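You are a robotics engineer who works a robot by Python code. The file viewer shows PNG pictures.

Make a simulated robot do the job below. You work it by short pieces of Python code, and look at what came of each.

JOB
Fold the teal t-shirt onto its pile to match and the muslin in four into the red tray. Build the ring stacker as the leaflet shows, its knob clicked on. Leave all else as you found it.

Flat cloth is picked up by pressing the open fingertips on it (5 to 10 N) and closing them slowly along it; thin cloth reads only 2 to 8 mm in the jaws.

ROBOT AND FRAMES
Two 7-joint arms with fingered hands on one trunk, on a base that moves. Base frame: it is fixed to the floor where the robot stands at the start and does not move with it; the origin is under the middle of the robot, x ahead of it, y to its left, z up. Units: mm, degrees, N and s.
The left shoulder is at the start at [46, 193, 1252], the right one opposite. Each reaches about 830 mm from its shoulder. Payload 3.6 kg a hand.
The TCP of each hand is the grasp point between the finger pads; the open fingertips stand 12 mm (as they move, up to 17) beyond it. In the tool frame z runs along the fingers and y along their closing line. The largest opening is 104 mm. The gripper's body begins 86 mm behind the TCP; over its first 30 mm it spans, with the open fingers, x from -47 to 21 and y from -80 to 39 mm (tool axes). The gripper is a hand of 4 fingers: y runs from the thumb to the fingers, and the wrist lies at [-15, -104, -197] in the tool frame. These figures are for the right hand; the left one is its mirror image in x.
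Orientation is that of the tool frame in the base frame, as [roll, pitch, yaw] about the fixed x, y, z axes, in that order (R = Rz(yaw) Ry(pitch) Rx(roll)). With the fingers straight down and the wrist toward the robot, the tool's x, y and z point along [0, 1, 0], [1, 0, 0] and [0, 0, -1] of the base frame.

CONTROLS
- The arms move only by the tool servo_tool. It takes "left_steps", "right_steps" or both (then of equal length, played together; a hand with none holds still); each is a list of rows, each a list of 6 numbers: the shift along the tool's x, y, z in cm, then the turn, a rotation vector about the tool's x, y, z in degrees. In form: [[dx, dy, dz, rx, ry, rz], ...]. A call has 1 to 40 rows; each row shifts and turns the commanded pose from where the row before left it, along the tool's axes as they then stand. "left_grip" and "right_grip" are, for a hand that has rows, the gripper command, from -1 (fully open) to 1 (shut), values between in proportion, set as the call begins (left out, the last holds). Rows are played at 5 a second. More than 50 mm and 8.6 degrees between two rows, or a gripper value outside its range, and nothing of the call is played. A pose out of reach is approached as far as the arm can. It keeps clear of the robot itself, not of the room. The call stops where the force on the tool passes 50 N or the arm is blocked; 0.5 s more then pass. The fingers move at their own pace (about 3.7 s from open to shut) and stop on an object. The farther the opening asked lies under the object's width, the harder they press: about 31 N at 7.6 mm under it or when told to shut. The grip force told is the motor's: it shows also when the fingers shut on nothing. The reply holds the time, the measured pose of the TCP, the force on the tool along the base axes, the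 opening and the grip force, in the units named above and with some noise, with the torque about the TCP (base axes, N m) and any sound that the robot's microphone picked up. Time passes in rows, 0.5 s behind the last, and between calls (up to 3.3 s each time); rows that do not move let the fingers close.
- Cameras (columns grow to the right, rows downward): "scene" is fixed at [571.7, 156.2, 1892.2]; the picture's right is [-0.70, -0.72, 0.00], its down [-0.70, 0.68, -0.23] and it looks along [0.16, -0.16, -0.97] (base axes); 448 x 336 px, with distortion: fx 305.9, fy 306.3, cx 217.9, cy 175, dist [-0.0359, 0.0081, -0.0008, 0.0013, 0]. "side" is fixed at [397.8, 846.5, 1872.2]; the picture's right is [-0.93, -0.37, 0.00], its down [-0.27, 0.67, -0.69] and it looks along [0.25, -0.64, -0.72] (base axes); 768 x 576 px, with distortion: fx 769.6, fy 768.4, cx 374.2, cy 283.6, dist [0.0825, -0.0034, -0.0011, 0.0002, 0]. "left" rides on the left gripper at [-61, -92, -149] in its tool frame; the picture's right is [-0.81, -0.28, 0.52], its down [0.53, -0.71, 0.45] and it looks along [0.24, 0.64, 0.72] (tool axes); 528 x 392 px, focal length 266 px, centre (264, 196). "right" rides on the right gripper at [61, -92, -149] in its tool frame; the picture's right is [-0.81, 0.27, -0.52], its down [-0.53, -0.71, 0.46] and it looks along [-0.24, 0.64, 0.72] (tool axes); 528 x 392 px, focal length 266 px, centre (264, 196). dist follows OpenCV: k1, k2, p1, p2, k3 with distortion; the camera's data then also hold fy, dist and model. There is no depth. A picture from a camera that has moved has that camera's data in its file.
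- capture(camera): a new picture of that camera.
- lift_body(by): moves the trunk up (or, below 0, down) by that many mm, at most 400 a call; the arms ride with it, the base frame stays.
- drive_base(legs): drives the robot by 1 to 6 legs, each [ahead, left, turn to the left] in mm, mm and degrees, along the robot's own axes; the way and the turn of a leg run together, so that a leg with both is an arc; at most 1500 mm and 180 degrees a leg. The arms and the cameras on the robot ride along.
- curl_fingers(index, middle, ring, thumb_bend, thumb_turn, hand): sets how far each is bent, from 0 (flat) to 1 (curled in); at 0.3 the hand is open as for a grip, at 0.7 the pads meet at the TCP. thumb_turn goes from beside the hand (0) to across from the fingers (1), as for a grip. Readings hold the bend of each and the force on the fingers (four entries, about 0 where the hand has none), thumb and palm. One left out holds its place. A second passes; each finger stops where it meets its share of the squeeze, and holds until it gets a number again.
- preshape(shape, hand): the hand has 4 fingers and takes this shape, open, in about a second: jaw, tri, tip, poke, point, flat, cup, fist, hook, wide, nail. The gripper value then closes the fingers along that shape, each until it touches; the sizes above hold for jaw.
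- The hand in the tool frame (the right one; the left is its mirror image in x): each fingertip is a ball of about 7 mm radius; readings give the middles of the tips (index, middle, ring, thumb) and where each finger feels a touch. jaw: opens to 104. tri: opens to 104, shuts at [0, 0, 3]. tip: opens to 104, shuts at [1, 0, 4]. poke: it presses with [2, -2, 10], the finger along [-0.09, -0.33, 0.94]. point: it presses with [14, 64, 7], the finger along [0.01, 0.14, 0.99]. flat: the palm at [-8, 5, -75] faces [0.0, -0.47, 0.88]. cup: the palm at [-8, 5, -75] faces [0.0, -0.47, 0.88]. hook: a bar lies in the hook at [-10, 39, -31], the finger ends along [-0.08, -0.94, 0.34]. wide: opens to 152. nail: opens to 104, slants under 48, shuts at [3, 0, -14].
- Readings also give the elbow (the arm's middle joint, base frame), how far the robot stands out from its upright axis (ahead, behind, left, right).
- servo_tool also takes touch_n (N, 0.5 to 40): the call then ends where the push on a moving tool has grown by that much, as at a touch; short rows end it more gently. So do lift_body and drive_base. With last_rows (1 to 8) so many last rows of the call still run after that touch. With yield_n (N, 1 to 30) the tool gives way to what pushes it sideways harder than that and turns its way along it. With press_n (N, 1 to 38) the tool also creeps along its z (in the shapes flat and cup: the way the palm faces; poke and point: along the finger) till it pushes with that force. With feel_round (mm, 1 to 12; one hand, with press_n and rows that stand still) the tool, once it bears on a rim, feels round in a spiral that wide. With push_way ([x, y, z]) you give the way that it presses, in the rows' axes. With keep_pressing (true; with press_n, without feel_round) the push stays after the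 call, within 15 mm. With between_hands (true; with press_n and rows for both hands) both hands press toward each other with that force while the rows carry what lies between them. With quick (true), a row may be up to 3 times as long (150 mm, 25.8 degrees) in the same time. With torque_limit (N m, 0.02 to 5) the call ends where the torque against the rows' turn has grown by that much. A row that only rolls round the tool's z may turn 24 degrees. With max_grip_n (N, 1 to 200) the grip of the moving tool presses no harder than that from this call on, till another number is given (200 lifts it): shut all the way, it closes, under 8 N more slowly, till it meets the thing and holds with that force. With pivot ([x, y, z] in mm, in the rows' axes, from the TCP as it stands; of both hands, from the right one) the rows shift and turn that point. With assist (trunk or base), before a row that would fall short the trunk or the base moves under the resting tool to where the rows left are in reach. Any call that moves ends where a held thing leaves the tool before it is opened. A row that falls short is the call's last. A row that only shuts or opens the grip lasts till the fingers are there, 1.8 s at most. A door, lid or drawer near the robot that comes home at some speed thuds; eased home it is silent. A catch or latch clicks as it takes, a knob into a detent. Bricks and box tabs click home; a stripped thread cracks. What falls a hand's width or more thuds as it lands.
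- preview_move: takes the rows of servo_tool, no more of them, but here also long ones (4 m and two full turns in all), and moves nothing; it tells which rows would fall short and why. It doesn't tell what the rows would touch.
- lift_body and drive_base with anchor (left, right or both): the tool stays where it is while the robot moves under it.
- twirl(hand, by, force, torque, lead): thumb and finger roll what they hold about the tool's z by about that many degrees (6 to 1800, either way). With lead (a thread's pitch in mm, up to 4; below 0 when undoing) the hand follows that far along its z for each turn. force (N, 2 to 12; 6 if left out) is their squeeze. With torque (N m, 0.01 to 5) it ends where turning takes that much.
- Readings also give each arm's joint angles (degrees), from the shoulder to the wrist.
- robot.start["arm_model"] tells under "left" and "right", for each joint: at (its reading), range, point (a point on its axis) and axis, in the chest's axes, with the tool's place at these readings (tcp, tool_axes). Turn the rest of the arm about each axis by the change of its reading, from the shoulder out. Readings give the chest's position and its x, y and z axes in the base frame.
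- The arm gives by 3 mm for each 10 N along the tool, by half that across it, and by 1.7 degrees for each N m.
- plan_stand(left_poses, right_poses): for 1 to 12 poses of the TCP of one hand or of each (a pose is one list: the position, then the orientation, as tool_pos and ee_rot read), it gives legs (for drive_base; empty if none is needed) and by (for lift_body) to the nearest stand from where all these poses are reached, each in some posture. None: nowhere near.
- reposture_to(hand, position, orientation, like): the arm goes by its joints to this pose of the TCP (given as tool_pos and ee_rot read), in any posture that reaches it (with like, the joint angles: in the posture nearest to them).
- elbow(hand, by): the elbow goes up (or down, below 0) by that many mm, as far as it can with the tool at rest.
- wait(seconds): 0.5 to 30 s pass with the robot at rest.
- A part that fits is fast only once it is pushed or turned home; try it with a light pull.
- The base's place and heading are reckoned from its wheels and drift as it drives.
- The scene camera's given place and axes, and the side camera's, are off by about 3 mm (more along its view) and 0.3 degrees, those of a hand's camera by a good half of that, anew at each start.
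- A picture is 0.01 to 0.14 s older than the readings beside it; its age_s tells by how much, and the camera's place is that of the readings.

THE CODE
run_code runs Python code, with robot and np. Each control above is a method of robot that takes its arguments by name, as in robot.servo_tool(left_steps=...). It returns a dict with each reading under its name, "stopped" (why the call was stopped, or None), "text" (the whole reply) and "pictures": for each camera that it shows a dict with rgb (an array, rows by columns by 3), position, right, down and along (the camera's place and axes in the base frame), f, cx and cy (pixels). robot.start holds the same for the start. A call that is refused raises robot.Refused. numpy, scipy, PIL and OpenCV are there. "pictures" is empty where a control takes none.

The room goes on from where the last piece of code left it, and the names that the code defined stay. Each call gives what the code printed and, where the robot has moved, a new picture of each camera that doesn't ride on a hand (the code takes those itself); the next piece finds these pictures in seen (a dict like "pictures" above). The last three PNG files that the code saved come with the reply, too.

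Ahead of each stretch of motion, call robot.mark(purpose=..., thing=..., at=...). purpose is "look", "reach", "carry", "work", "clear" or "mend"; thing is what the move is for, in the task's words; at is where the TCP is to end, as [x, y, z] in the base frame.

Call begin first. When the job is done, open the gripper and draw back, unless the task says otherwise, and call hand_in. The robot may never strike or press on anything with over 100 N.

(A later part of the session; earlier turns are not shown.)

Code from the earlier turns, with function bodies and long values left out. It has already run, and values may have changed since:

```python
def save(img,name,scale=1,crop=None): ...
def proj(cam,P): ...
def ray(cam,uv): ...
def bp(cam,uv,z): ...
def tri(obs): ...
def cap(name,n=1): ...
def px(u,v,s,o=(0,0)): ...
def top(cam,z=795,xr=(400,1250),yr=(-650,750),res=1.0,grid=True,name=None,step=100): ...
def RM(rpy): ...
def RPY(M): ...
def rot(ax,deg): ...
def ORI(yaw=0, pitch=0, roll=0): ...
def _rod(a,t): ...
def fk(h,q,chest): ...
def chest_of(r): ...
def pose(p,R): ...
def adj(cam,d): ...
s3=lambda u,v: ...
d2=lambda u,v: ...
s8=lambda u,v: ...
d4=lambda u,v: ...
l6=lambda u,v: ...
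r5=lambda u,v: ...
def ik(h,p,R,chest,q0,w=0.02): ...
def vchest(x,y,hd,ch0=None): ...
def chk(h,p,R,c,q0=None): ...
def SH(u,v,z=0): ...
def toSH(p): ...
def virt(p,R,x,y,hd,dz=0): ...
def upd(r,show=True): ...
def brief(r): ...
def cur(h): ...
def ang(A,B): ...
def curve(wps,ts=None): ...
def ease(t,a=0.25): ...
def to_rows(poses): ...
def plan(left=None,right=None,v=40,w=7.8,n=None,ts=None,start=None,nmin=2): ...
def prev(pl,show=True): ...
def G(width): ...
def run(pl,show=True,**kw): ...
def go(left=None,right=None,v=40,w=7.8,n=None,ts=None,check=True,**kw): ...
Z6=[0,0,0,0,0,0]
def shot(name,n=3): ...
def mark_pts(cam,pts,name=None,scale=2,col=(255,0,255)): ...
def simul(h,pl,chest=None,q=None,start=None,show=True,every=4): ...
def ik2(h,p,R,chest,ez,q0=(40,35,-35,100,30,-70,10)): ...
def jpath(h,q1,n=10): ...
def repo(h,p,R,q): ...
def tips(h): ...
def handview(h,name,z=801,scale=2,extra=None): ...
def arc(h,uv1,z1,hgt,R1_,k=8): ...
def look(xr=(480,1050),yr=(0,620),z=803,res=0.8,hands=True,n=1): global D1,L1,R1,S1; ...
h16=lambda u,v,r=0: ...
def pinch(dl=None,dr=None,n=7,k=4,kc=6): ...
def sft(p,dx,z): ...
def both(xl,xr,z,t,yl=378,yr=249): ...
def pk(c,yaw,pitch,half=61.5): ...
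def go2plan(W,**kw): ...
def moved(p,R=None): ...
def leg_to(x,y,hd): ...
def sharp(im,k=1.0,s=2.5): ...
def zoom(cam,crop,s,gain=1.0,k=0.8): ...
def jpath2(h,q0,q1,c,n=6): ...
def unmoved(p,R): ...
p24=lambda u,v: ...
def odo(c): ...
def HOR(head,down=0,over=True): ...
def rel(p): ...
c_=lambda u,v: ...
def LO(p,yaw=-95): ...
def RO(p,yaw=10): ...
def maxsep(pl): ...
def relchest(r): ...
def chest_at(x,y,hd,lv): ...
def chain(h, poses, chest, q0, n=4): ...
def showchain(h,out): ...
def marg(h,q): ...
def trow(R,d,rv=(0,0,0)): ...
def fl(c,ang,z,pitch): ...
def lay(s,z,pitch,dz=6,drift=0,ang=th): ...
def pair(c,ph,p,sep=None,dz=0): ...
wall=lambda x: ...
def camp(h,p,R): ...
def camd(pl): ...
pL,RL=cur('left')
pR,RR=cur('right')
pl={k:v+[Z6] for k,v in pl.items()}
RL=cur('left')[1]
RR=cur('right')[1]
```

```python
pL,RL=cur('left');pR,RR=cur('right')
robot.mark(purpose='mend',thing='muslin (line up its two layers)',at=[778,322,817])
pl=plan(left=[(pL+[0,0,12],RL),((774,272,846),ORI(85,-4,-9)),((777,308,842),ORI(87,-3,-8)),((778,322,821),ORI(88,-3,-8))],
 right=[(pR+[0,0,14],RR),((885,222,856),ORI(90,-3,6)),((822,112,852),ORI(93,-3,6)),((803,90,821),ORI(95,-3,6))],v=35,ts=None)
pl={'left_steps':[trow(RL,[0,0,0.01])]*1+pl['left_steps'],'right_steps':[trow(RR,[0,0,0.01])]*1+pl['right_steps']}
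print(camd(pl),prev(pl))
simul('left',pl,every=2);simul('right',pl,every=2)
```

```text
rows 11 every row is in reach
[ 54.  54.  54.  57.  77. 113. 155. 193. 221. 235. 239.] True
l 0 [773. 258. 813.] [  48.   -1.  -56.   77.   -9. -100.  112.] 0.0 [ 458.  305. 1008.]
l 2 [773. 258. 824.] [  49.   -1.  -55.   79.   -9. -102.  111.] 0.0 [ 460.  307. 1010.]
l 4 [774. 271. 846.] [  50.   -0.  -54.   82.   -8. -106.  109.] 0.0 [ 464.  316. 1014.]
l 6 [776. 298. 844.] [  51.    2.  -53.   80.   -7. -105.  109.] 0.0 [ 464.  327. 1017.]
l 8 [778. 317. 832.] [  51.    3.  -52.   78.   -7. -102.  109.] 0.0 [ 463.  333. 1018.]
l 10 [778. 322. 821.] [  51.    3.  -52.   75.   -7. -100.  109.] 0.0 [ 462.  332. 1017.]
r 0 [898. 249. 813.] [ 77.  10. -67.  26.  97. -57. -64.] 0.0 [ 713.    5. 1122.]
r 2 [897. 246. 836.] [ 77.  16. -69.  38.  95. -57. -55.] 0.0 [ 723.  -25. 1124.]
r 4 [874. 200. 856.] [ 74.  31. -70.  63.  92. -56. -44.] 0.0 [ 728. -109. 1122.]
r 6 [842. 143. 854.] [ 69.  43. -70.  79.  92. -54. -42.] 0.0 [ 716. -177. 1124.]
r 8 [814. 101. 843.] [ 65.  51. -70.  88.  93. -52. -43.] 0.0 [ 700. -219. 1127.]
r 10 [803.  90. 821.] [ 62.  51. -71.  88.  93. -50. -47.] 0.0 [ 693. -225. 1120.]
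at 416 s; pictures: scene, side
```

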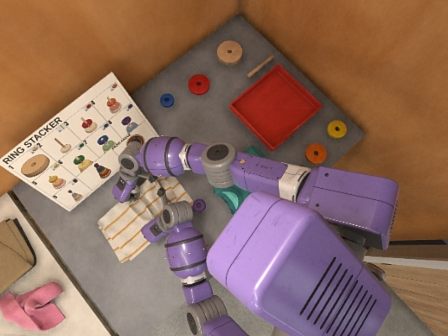

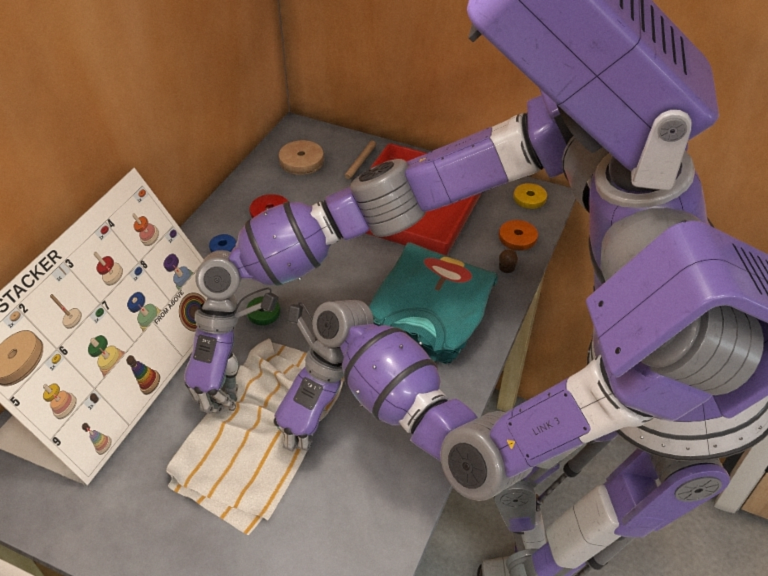

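```python
pl={k:[Z6]+v for k,v in pl.items()}
r=run(pl,left_grip=G(46),right_grip=G(46))
look((650,1050),(50,560),803,0.6)
```

```text
t 420.1 stopped: None
  l [776.9, 322.7, 816.9] [-177.1, 7.6, 178.4] F [0.2, -0.6, 0.2] w 46.6 gf 0.0 q [50, 2, -51, 75, -8, -100, 109] elb [461.0, 329.0, 1015.0]
  r [802.0, 88.9, 816.8] [-177.0, -6.1, -175.5] F [-0.3, -0.5, -0.1] w 45.7 gf 0.0 q [61, 51, -70, 87, 93, -50, -47] elb [691.0, -225.0, 1117.0]
  * left joints allow a turn about the tool's z of : [110.0, -60.0]
  * right joints allow a turn about the tool's z of : [110.0, -130.0]
at 420 s; pictures: scene, side, t1.png, h.png
```

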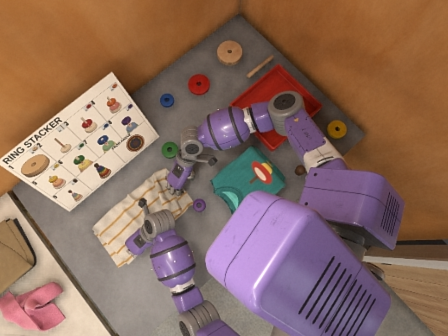

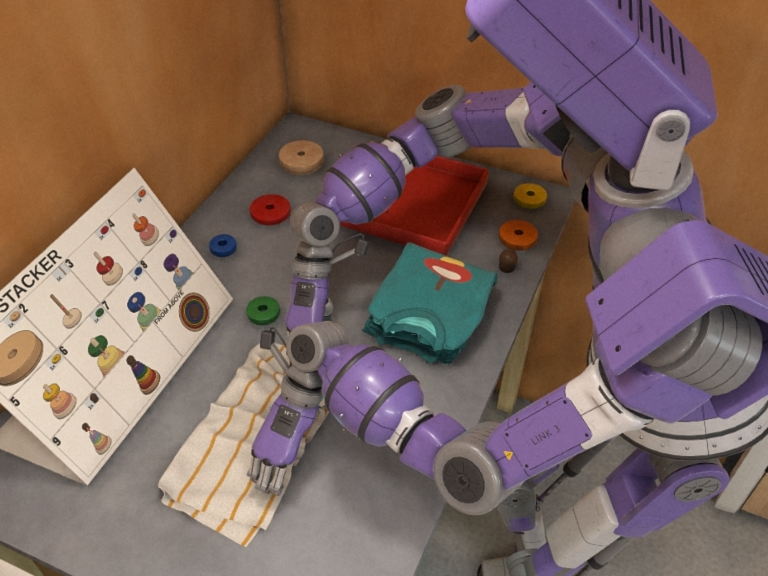

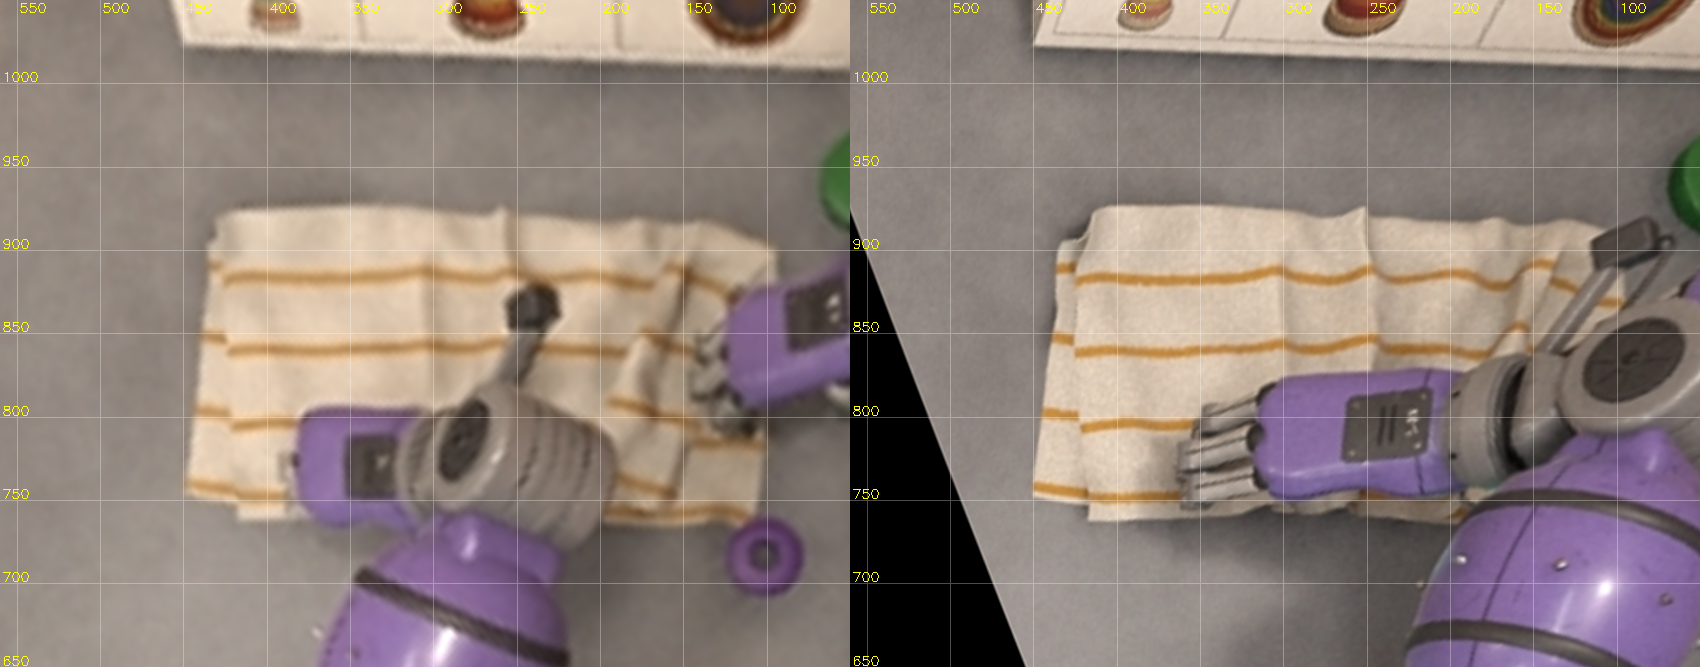

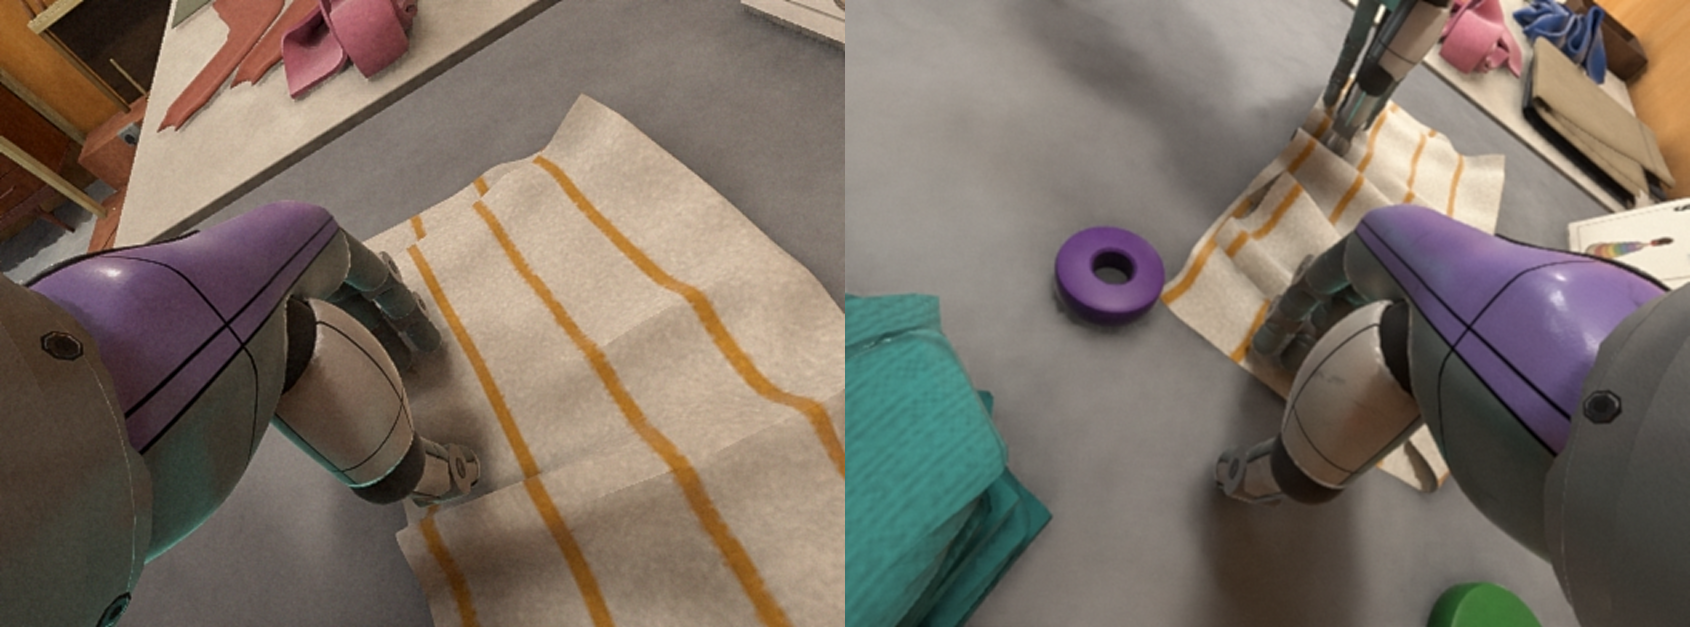

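```python
pL,RL=cur('left');pR,RR=cur('right')
robot.mark(purpose='mend',thing='muslin (slide its top layer over the lower one)',at=[783,378,814])
p1=pL+[0,0,-3]
pl=plan(left=[(p1+[1,28,0],ORI(88,-3,-8)),(p1+[6,55,0],ORI(84,-3,-8))],start={'left':(p1,RL)},v=10)
ls=[trow(RL,[0,0,-3])]+[Z6]*2+pl['left_steps'];rs=[trow(RR,[0,0,-4])]+[Z6]*(len(ls)-1)
print(len(rs))
r=upd(robot.servo_tool(left_steps=ls,right_steps=rs,press_n=3))
look((650,1050),(50,560),803,0.6)
```

```text
11
t 422.8 stopped: None
  l [782.9, 376.8, 815.7] [-177.1, 8.1, 174.8] F [-0.6, -2.6, 5.0] w 45.7 gf 0.1 q [51, 8, -48, 75, -5, -94, 102] elb [451.0, 360.0, 1019.0]
  r [802.5, 88.5, 815.2] [-177.2, -6.1, -175.5] F [-0.7, -0.2, 3.2] w 45.7 gf 0.0 q [61, 51, -69, 87, 93, -50, -48] elb [691.0, -225.0, 1116.0]
  * left joints allow a turn about the tool's z of : [100.0, -60.0]
  * right joints allow a turn about the tool's z of : [140.0, -130.0]
at 423 s; pictures: scene, side, t1.png, h.png
```

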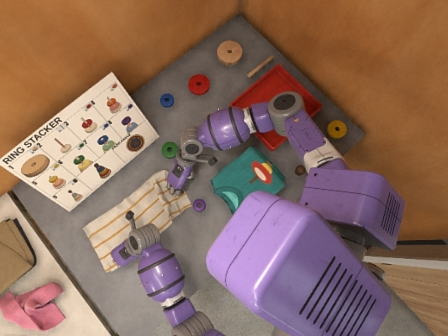

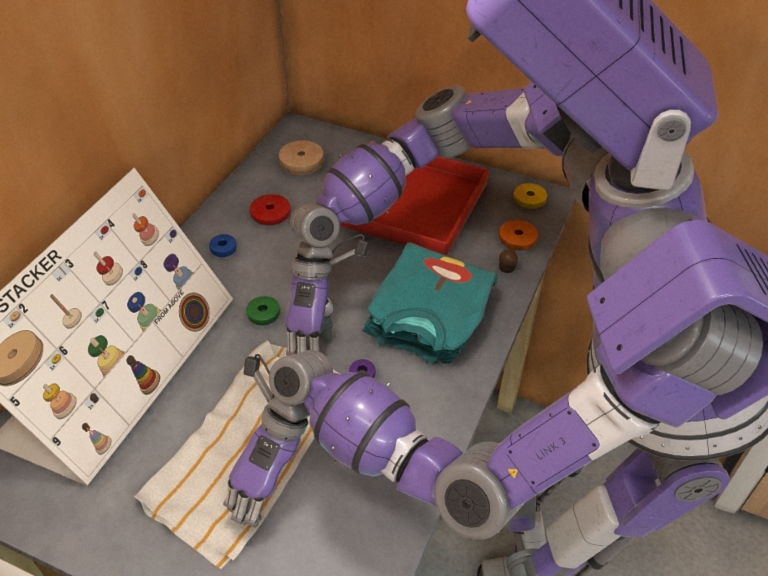

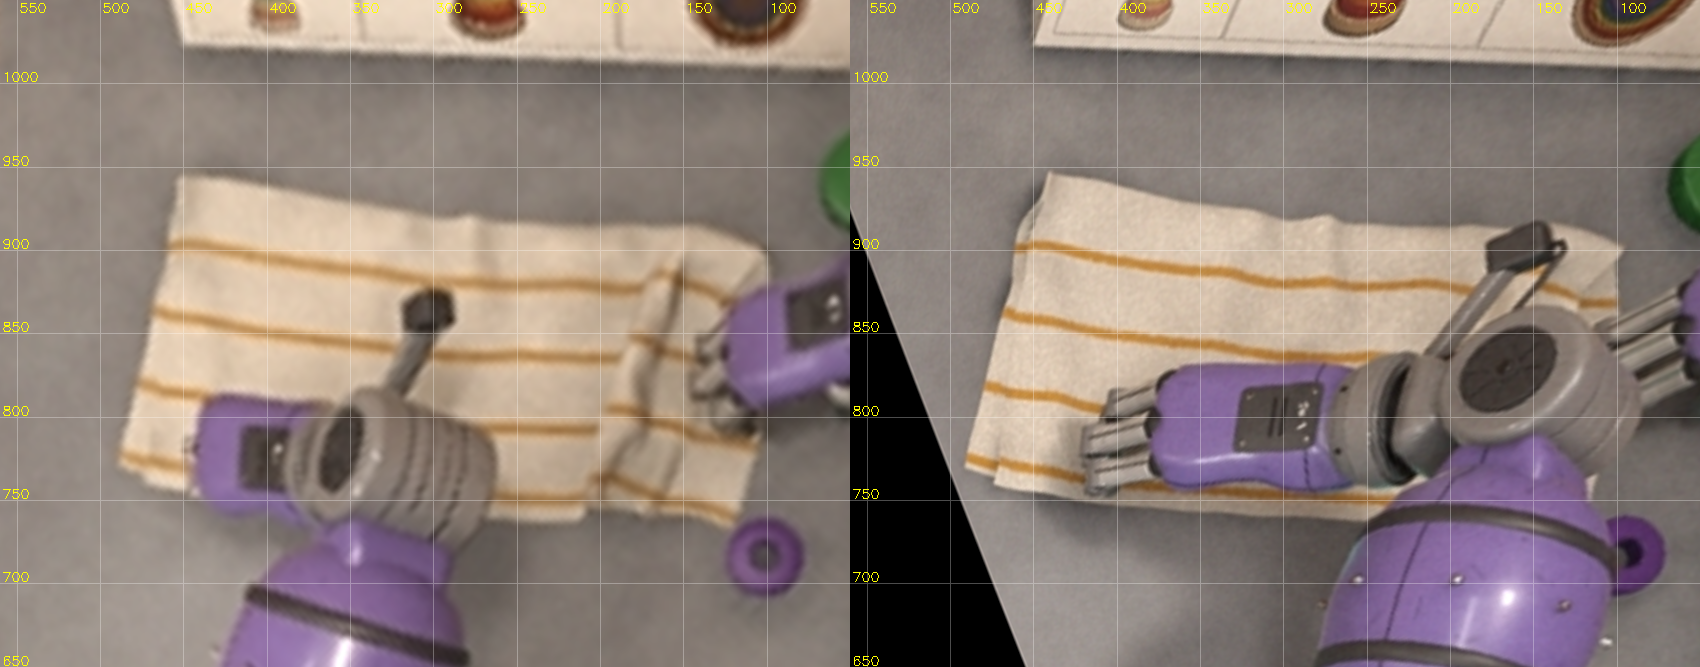

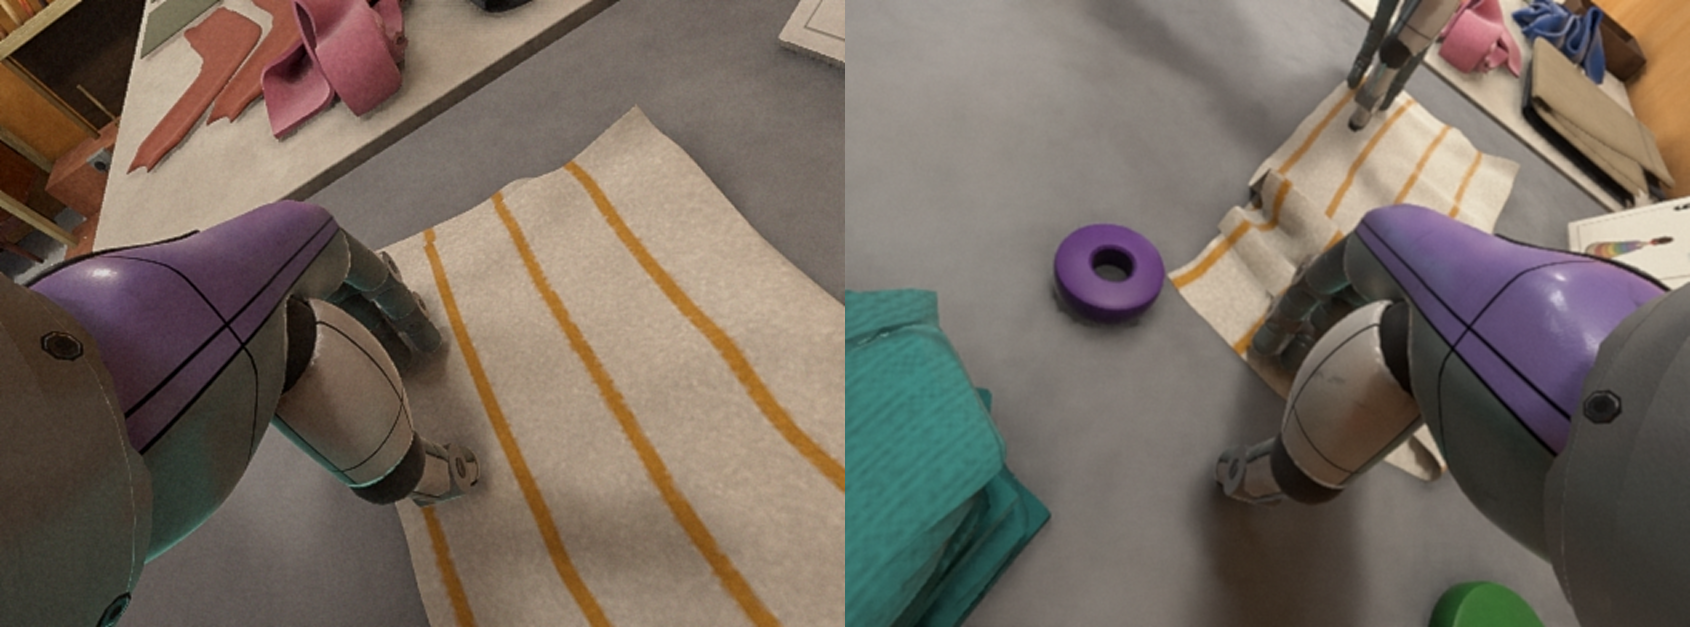

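```python
pL,RL=cur('left');pR,RR=cur('right')
robot.mark(purpose='mend',thing='muslin (slide its top layer over the lower one)',at=[783,390,815])
ls=[trow(RL,[0,4.5,0])]*3;rs=[Z6]*3
r=upd(robot.servo_tool(left_steps=ls,right_steps=rs,press_n=3))
look((650,1050),(50,560),803,0.6)
```

```text
t 424.0 stopped: None
  l [782.8, 390.5, 815.6] [-177.0, 8.2, 174.8] F [-0.3, -2.2, 4.4] w 46.4 gf 0.0 q [51, 9, -47, 75, -5, -92, 101] elb [449.0, 366.9, 1020.0]
  r [802.4, 89.0, 814.8] [-177.2, -6.0, -175.5] F [-0.4, -0.1, 3.2] w 45.9 gf 0.2 q [61, 51, -69, 87, 93, -50, -48] elb [691.0, -225.0, 1115.0]
  * left joints allow a turn about the tool's z of : [100.0, -60.0]
  * right joints allow a turn about the tool's z of : [140.0, -130.0]
at 424 s; pictures: scene, side, t1.png, h.png
```

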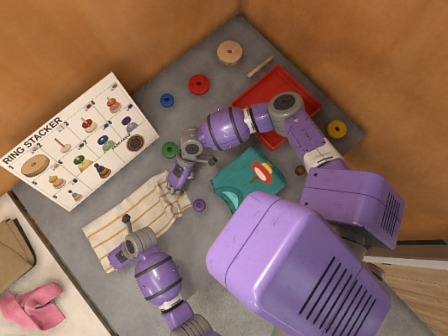

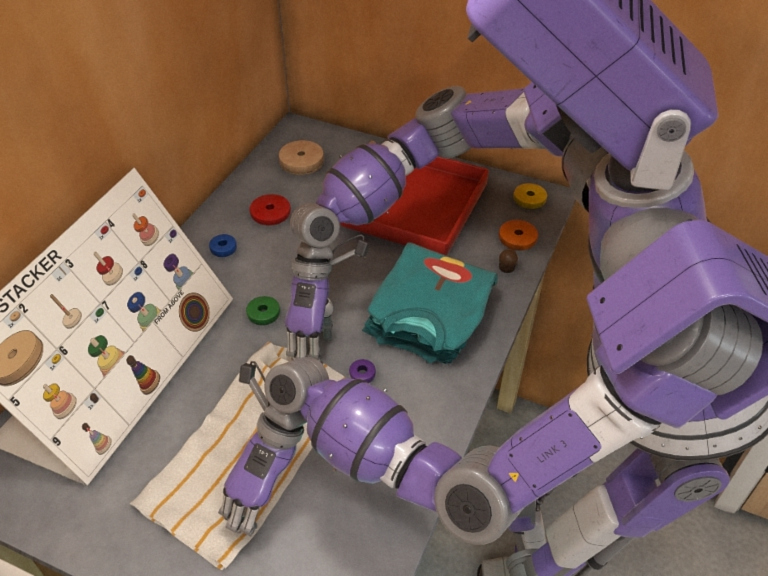

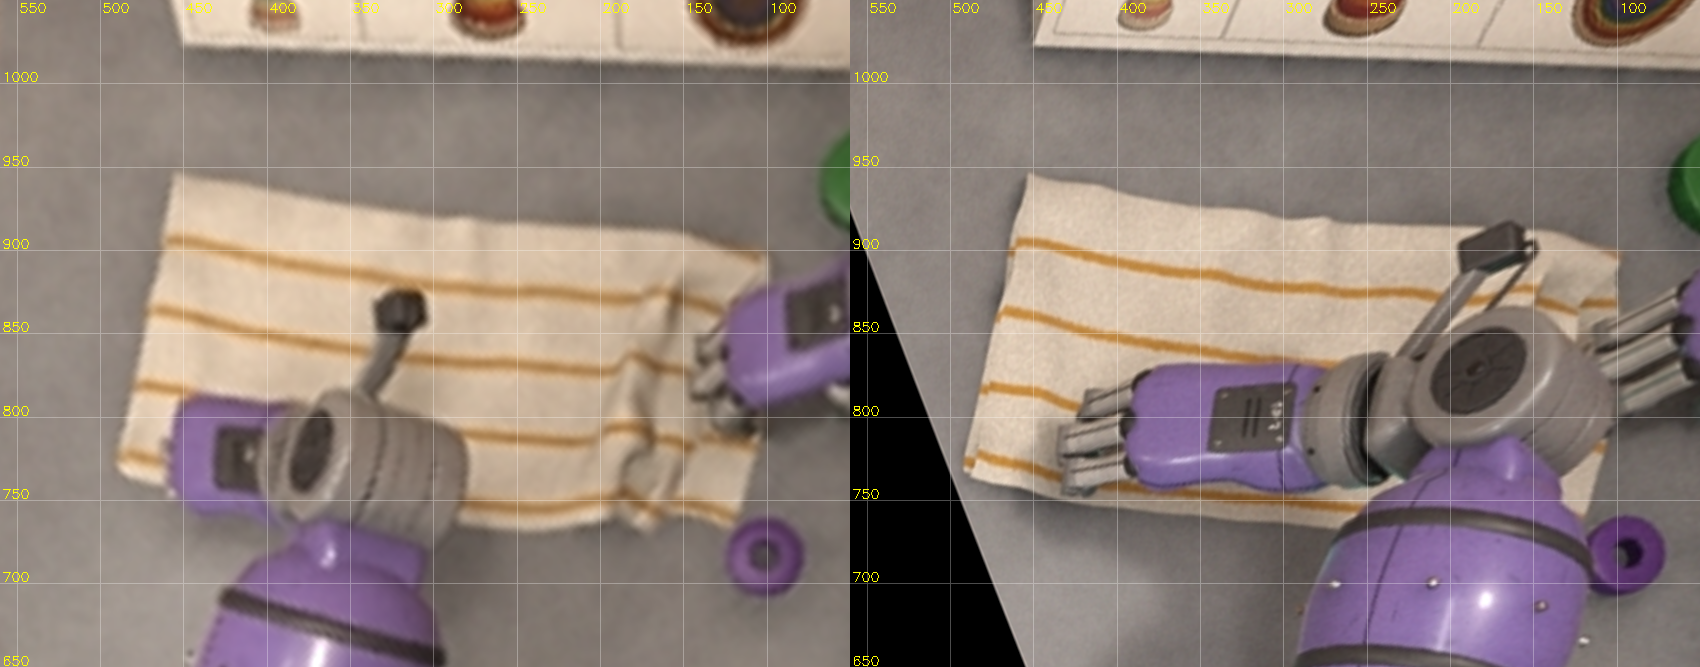

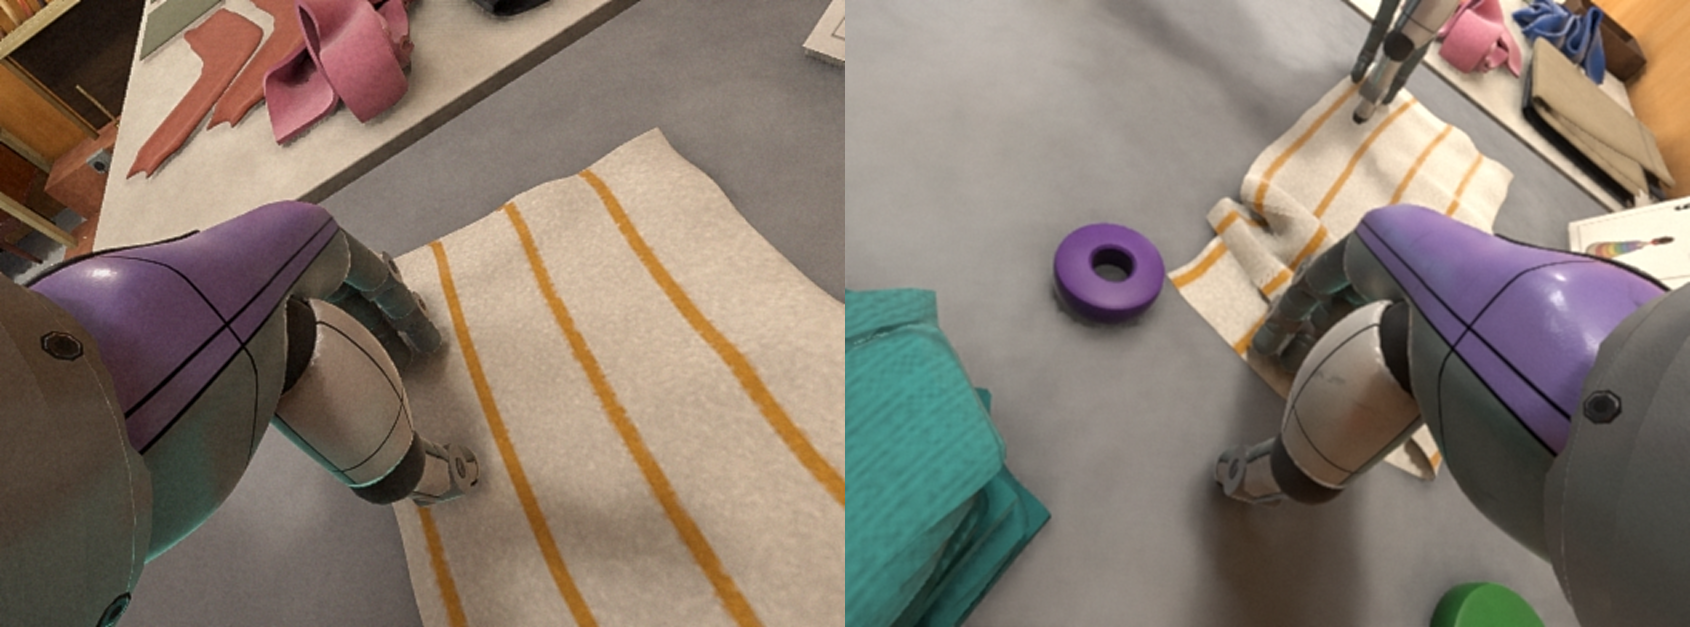

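```python
pL,RL=cur('left');pR,RR=cur('right')
tl=((766,300,822),ORI(81,3.5,-9));tr=((896,277,824),ORI(87,3,6))
pl=plan(left=[(pL+[0,0,14],RL),((776,355,845),ORI(83,0,-9)),((767,306,840),ORI(81,3,-9)),tl],
 right=[(pR+[2,3,25],RR),((840,160,866),ORI(91,0,6)),((892,264,852),ORI(87,3,6)),tr],v=40)
print(camd(pl))
p2={k:v+[[0,0,1.2,0,0,0]] for k,v in pl.items()};prev(p2)
simul('left',p2,every=20);simul('right',p2,every=20)
```

```text
[306. 303. 285. 236. 188. 142.  99.  71.  63.  61.  61.]
rows 12 every row is in reach
l 0 [783. 390. 819.] [ 51.   9. -47.  75.  -5. -93. 101.] 0.0 [ 449.  367. 1021.]
l 11 [768. 300. 810.] [ 47.   3. -57.  78. -15. -99. 108.] 0.0 [ 446.  323. 1004.]
r 0 [803.  89. 821.] [ 61.  51. -69.  88.  93. -50. -47.] 0.0 [ 691. -227. 1118.]
r 11 [895. 278. 812.] [ 75.   9. -63.  27.  98. -52. -65.] 0.0 [ 707.    5. 1111.]
at 424 s; pictures: scene, side
```

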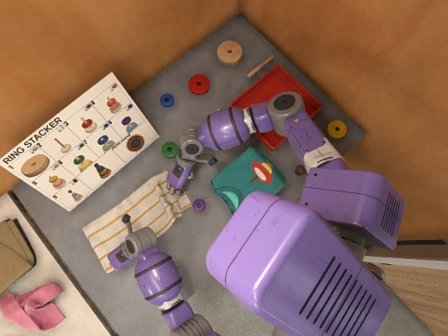

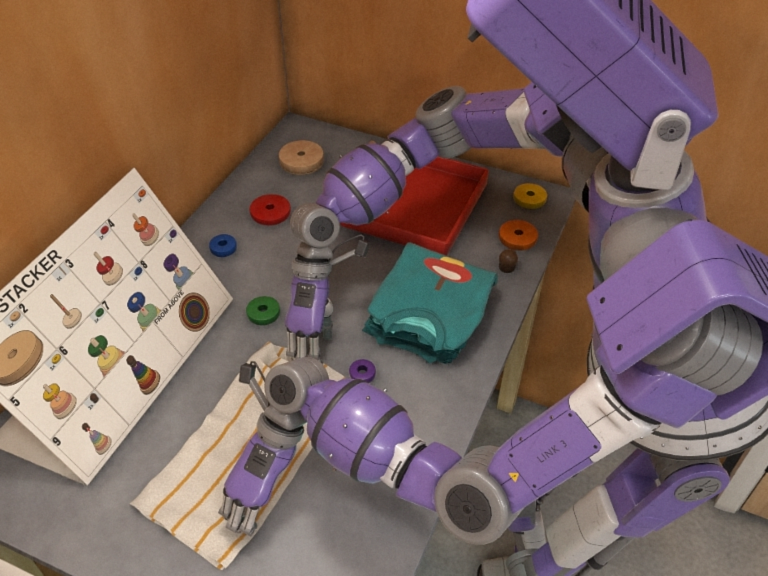

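```python
robot.mark(purpose='reach',thing='muslin (middle of the folded strip)',at=[896,277,815])
r=run(pl)
look((650,1050),(50,560),803,0.6)
```

```text
t 426.6 stopped: None
  l [765.4, 301.4, 820.7] [176.4, 8.9, 170.4] F [0.0, -0.6, 0.2] w 46.3 gf 0.1 q [47, 3, -57, 81, -15, -101, 107] elb [445.0, 326.0, 1003.9]
  r [895.4, 276.6, 820.9] [177.2, -6.0, 177.7] F [-0.8, -0.8, 0.1] w 45.2 gf 0.1 q [74, 11, -62, 31, 95, -53, -62] elb [710.0, -4.0, 1111.0]
  * left joints allow a turn about the tool's z of : [120.0, -90.0]
  * right joints allow a turn about the tool's z of : [20.0, 0.0]
at 427 s; pictures: scene, side, t1.png, h.png
```

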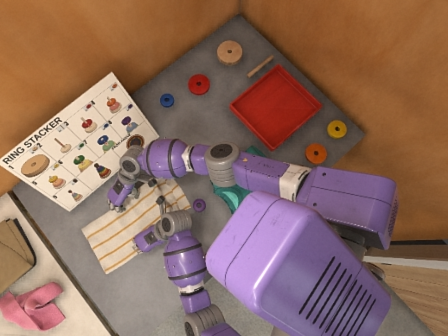

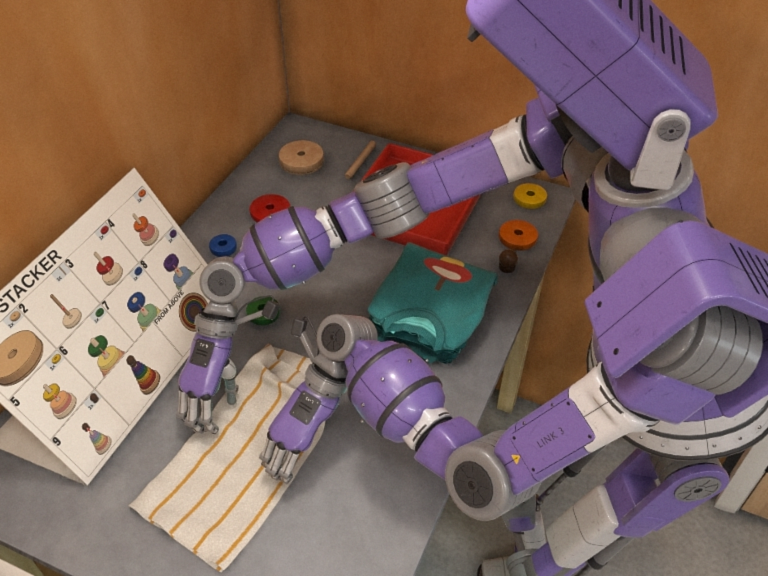

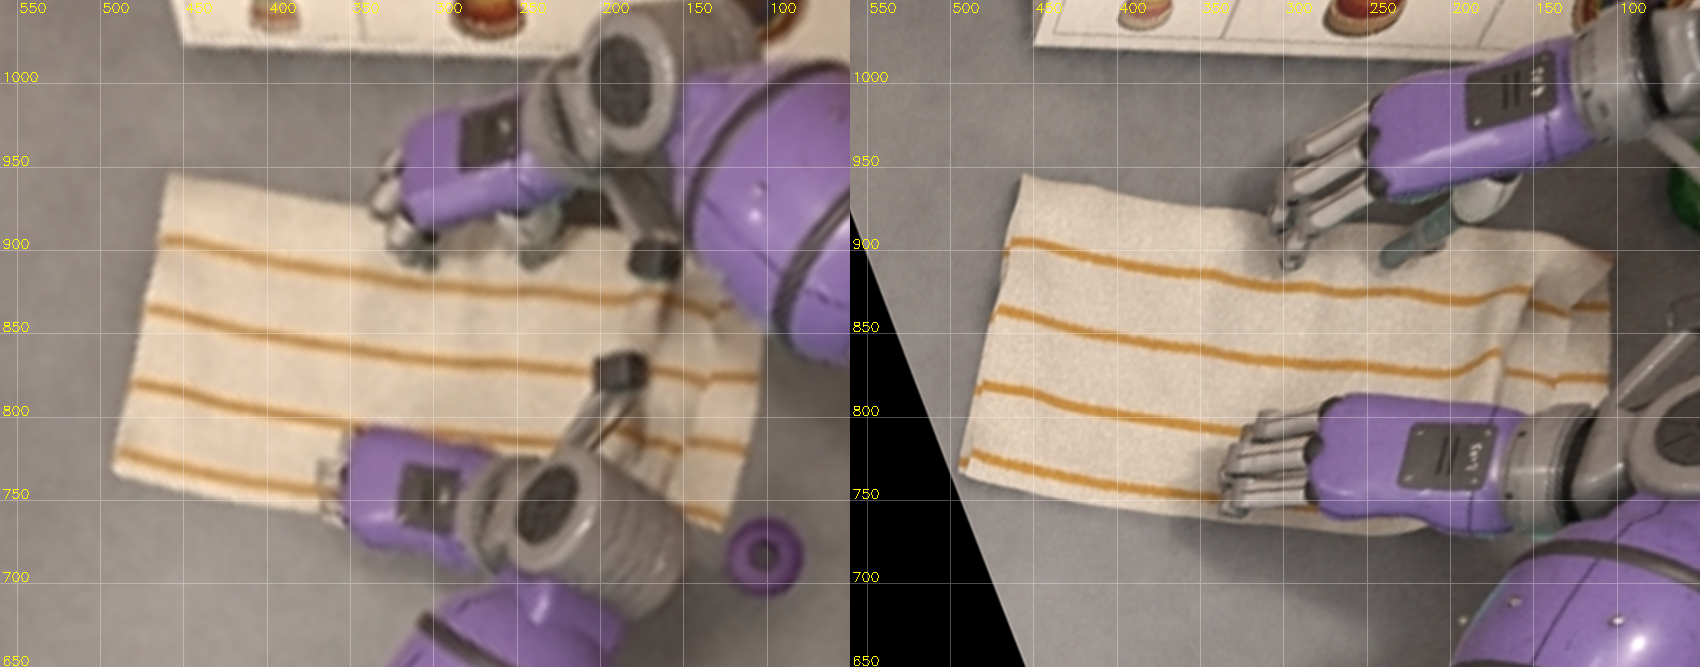

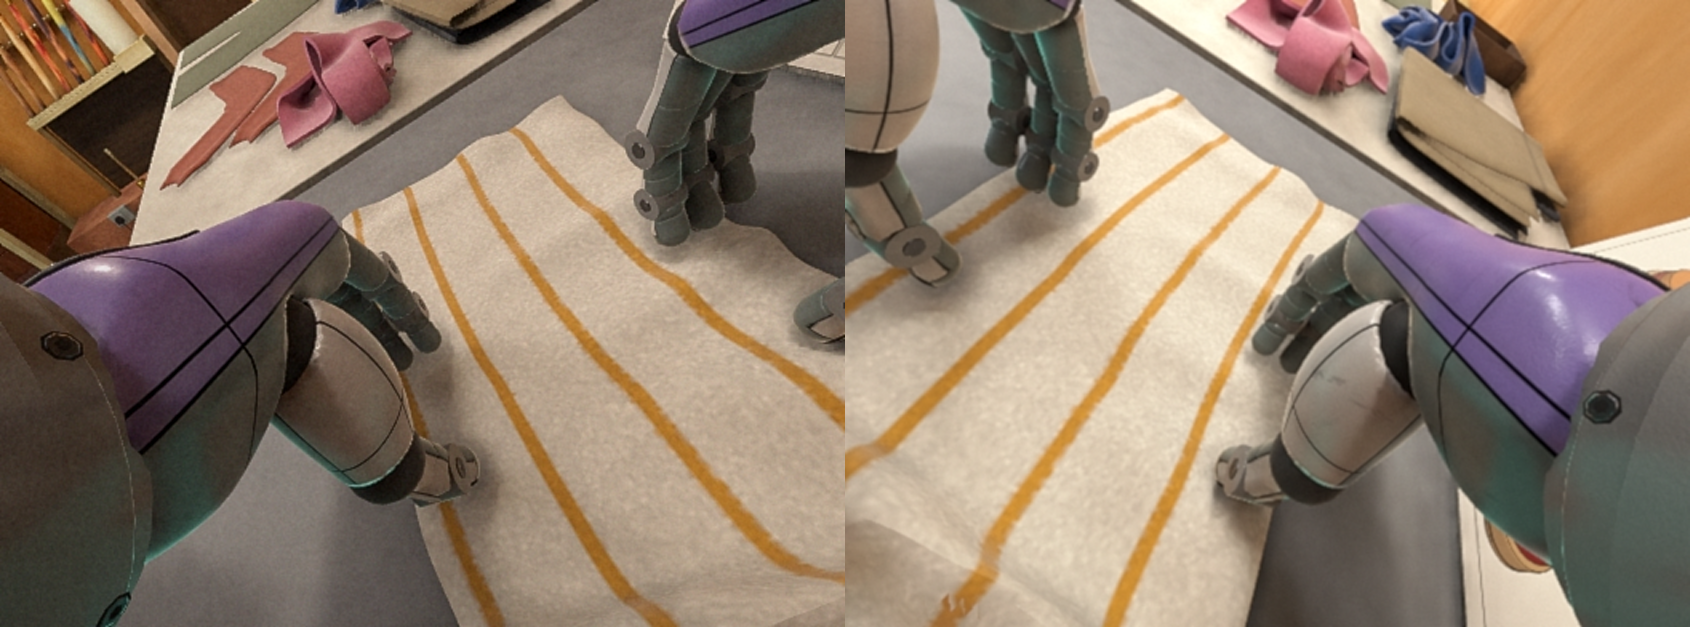

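```python
robot.mark(purpose='reach',thing='muslin (pinch its middle with both hands)',at=[896,277,813])
RL=cur('left')[1];RR=cur('right')[1]
r=pinch(RL.T@[0,0,-7],RR.T@[0,0,-7.5],n=8,k=3,kc=8)
look((650,1050),(50,560),803,0.6)
```

```text
t 427.9 stopped: None
  l [766.2, 300.4, 814.4] [177.1, 9.1, 170.3] F [-1.7, -1.0, 10.5] w 45.7 gf 0.1 q [47, 3, -56, 80, -15, -99, 108] elb [445.0, 325.0, 1003.0]
  r [895.0, 277.4, 813.4] [177.6, -5.9, 177.6] F [-0.2, -1.9, 8.7] w 46.3 gf 0.0 q [75, 8, -61, 25, 96, -53, -66] elb [706.0, 12.0, 1113.0]
  * left_mean force : [-1.27, -1.29, 11.03]
  * right_mean force : [-0.01, -2.03, 10.51]
  * left joints allow a turn about the tool's z of : [120.0, -90.0]
  * right joints allow a turn about the tool's z of : [20.0, 0.0]
t 432.2 stopped: None
  l [766.9, 299.9, 813.9] [176.6, 9.1, 170.3] F [0.2, -2.2, 7.8] w 0.0 gf 25.4 q [47, 3, -57, 79, -15, -99, 108] elb [445.0, 323.0, 1004.0]
  r [895.1, 279.7, 814.7] [176.9, -5.9, 177.6] F [-0.6, 1.0, 9.0] w 0.0 gf 25.0 q [75, 8, -60, 25, 96, -53, -66] elb [706.0, 11.0, 1113.0]
  * left_mean force : [0.49, -2.04, 7.59]
  * right_mean force : [-0.6, 0.78, 8.48]
  * left joints allow a turn about the tool's z of : [120.0, -90.0]
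  * right joints allow a turn about the tool's z of : [20.0, 0.0]
at 432 s; pictures: scene, side, t1.png, h.png
```

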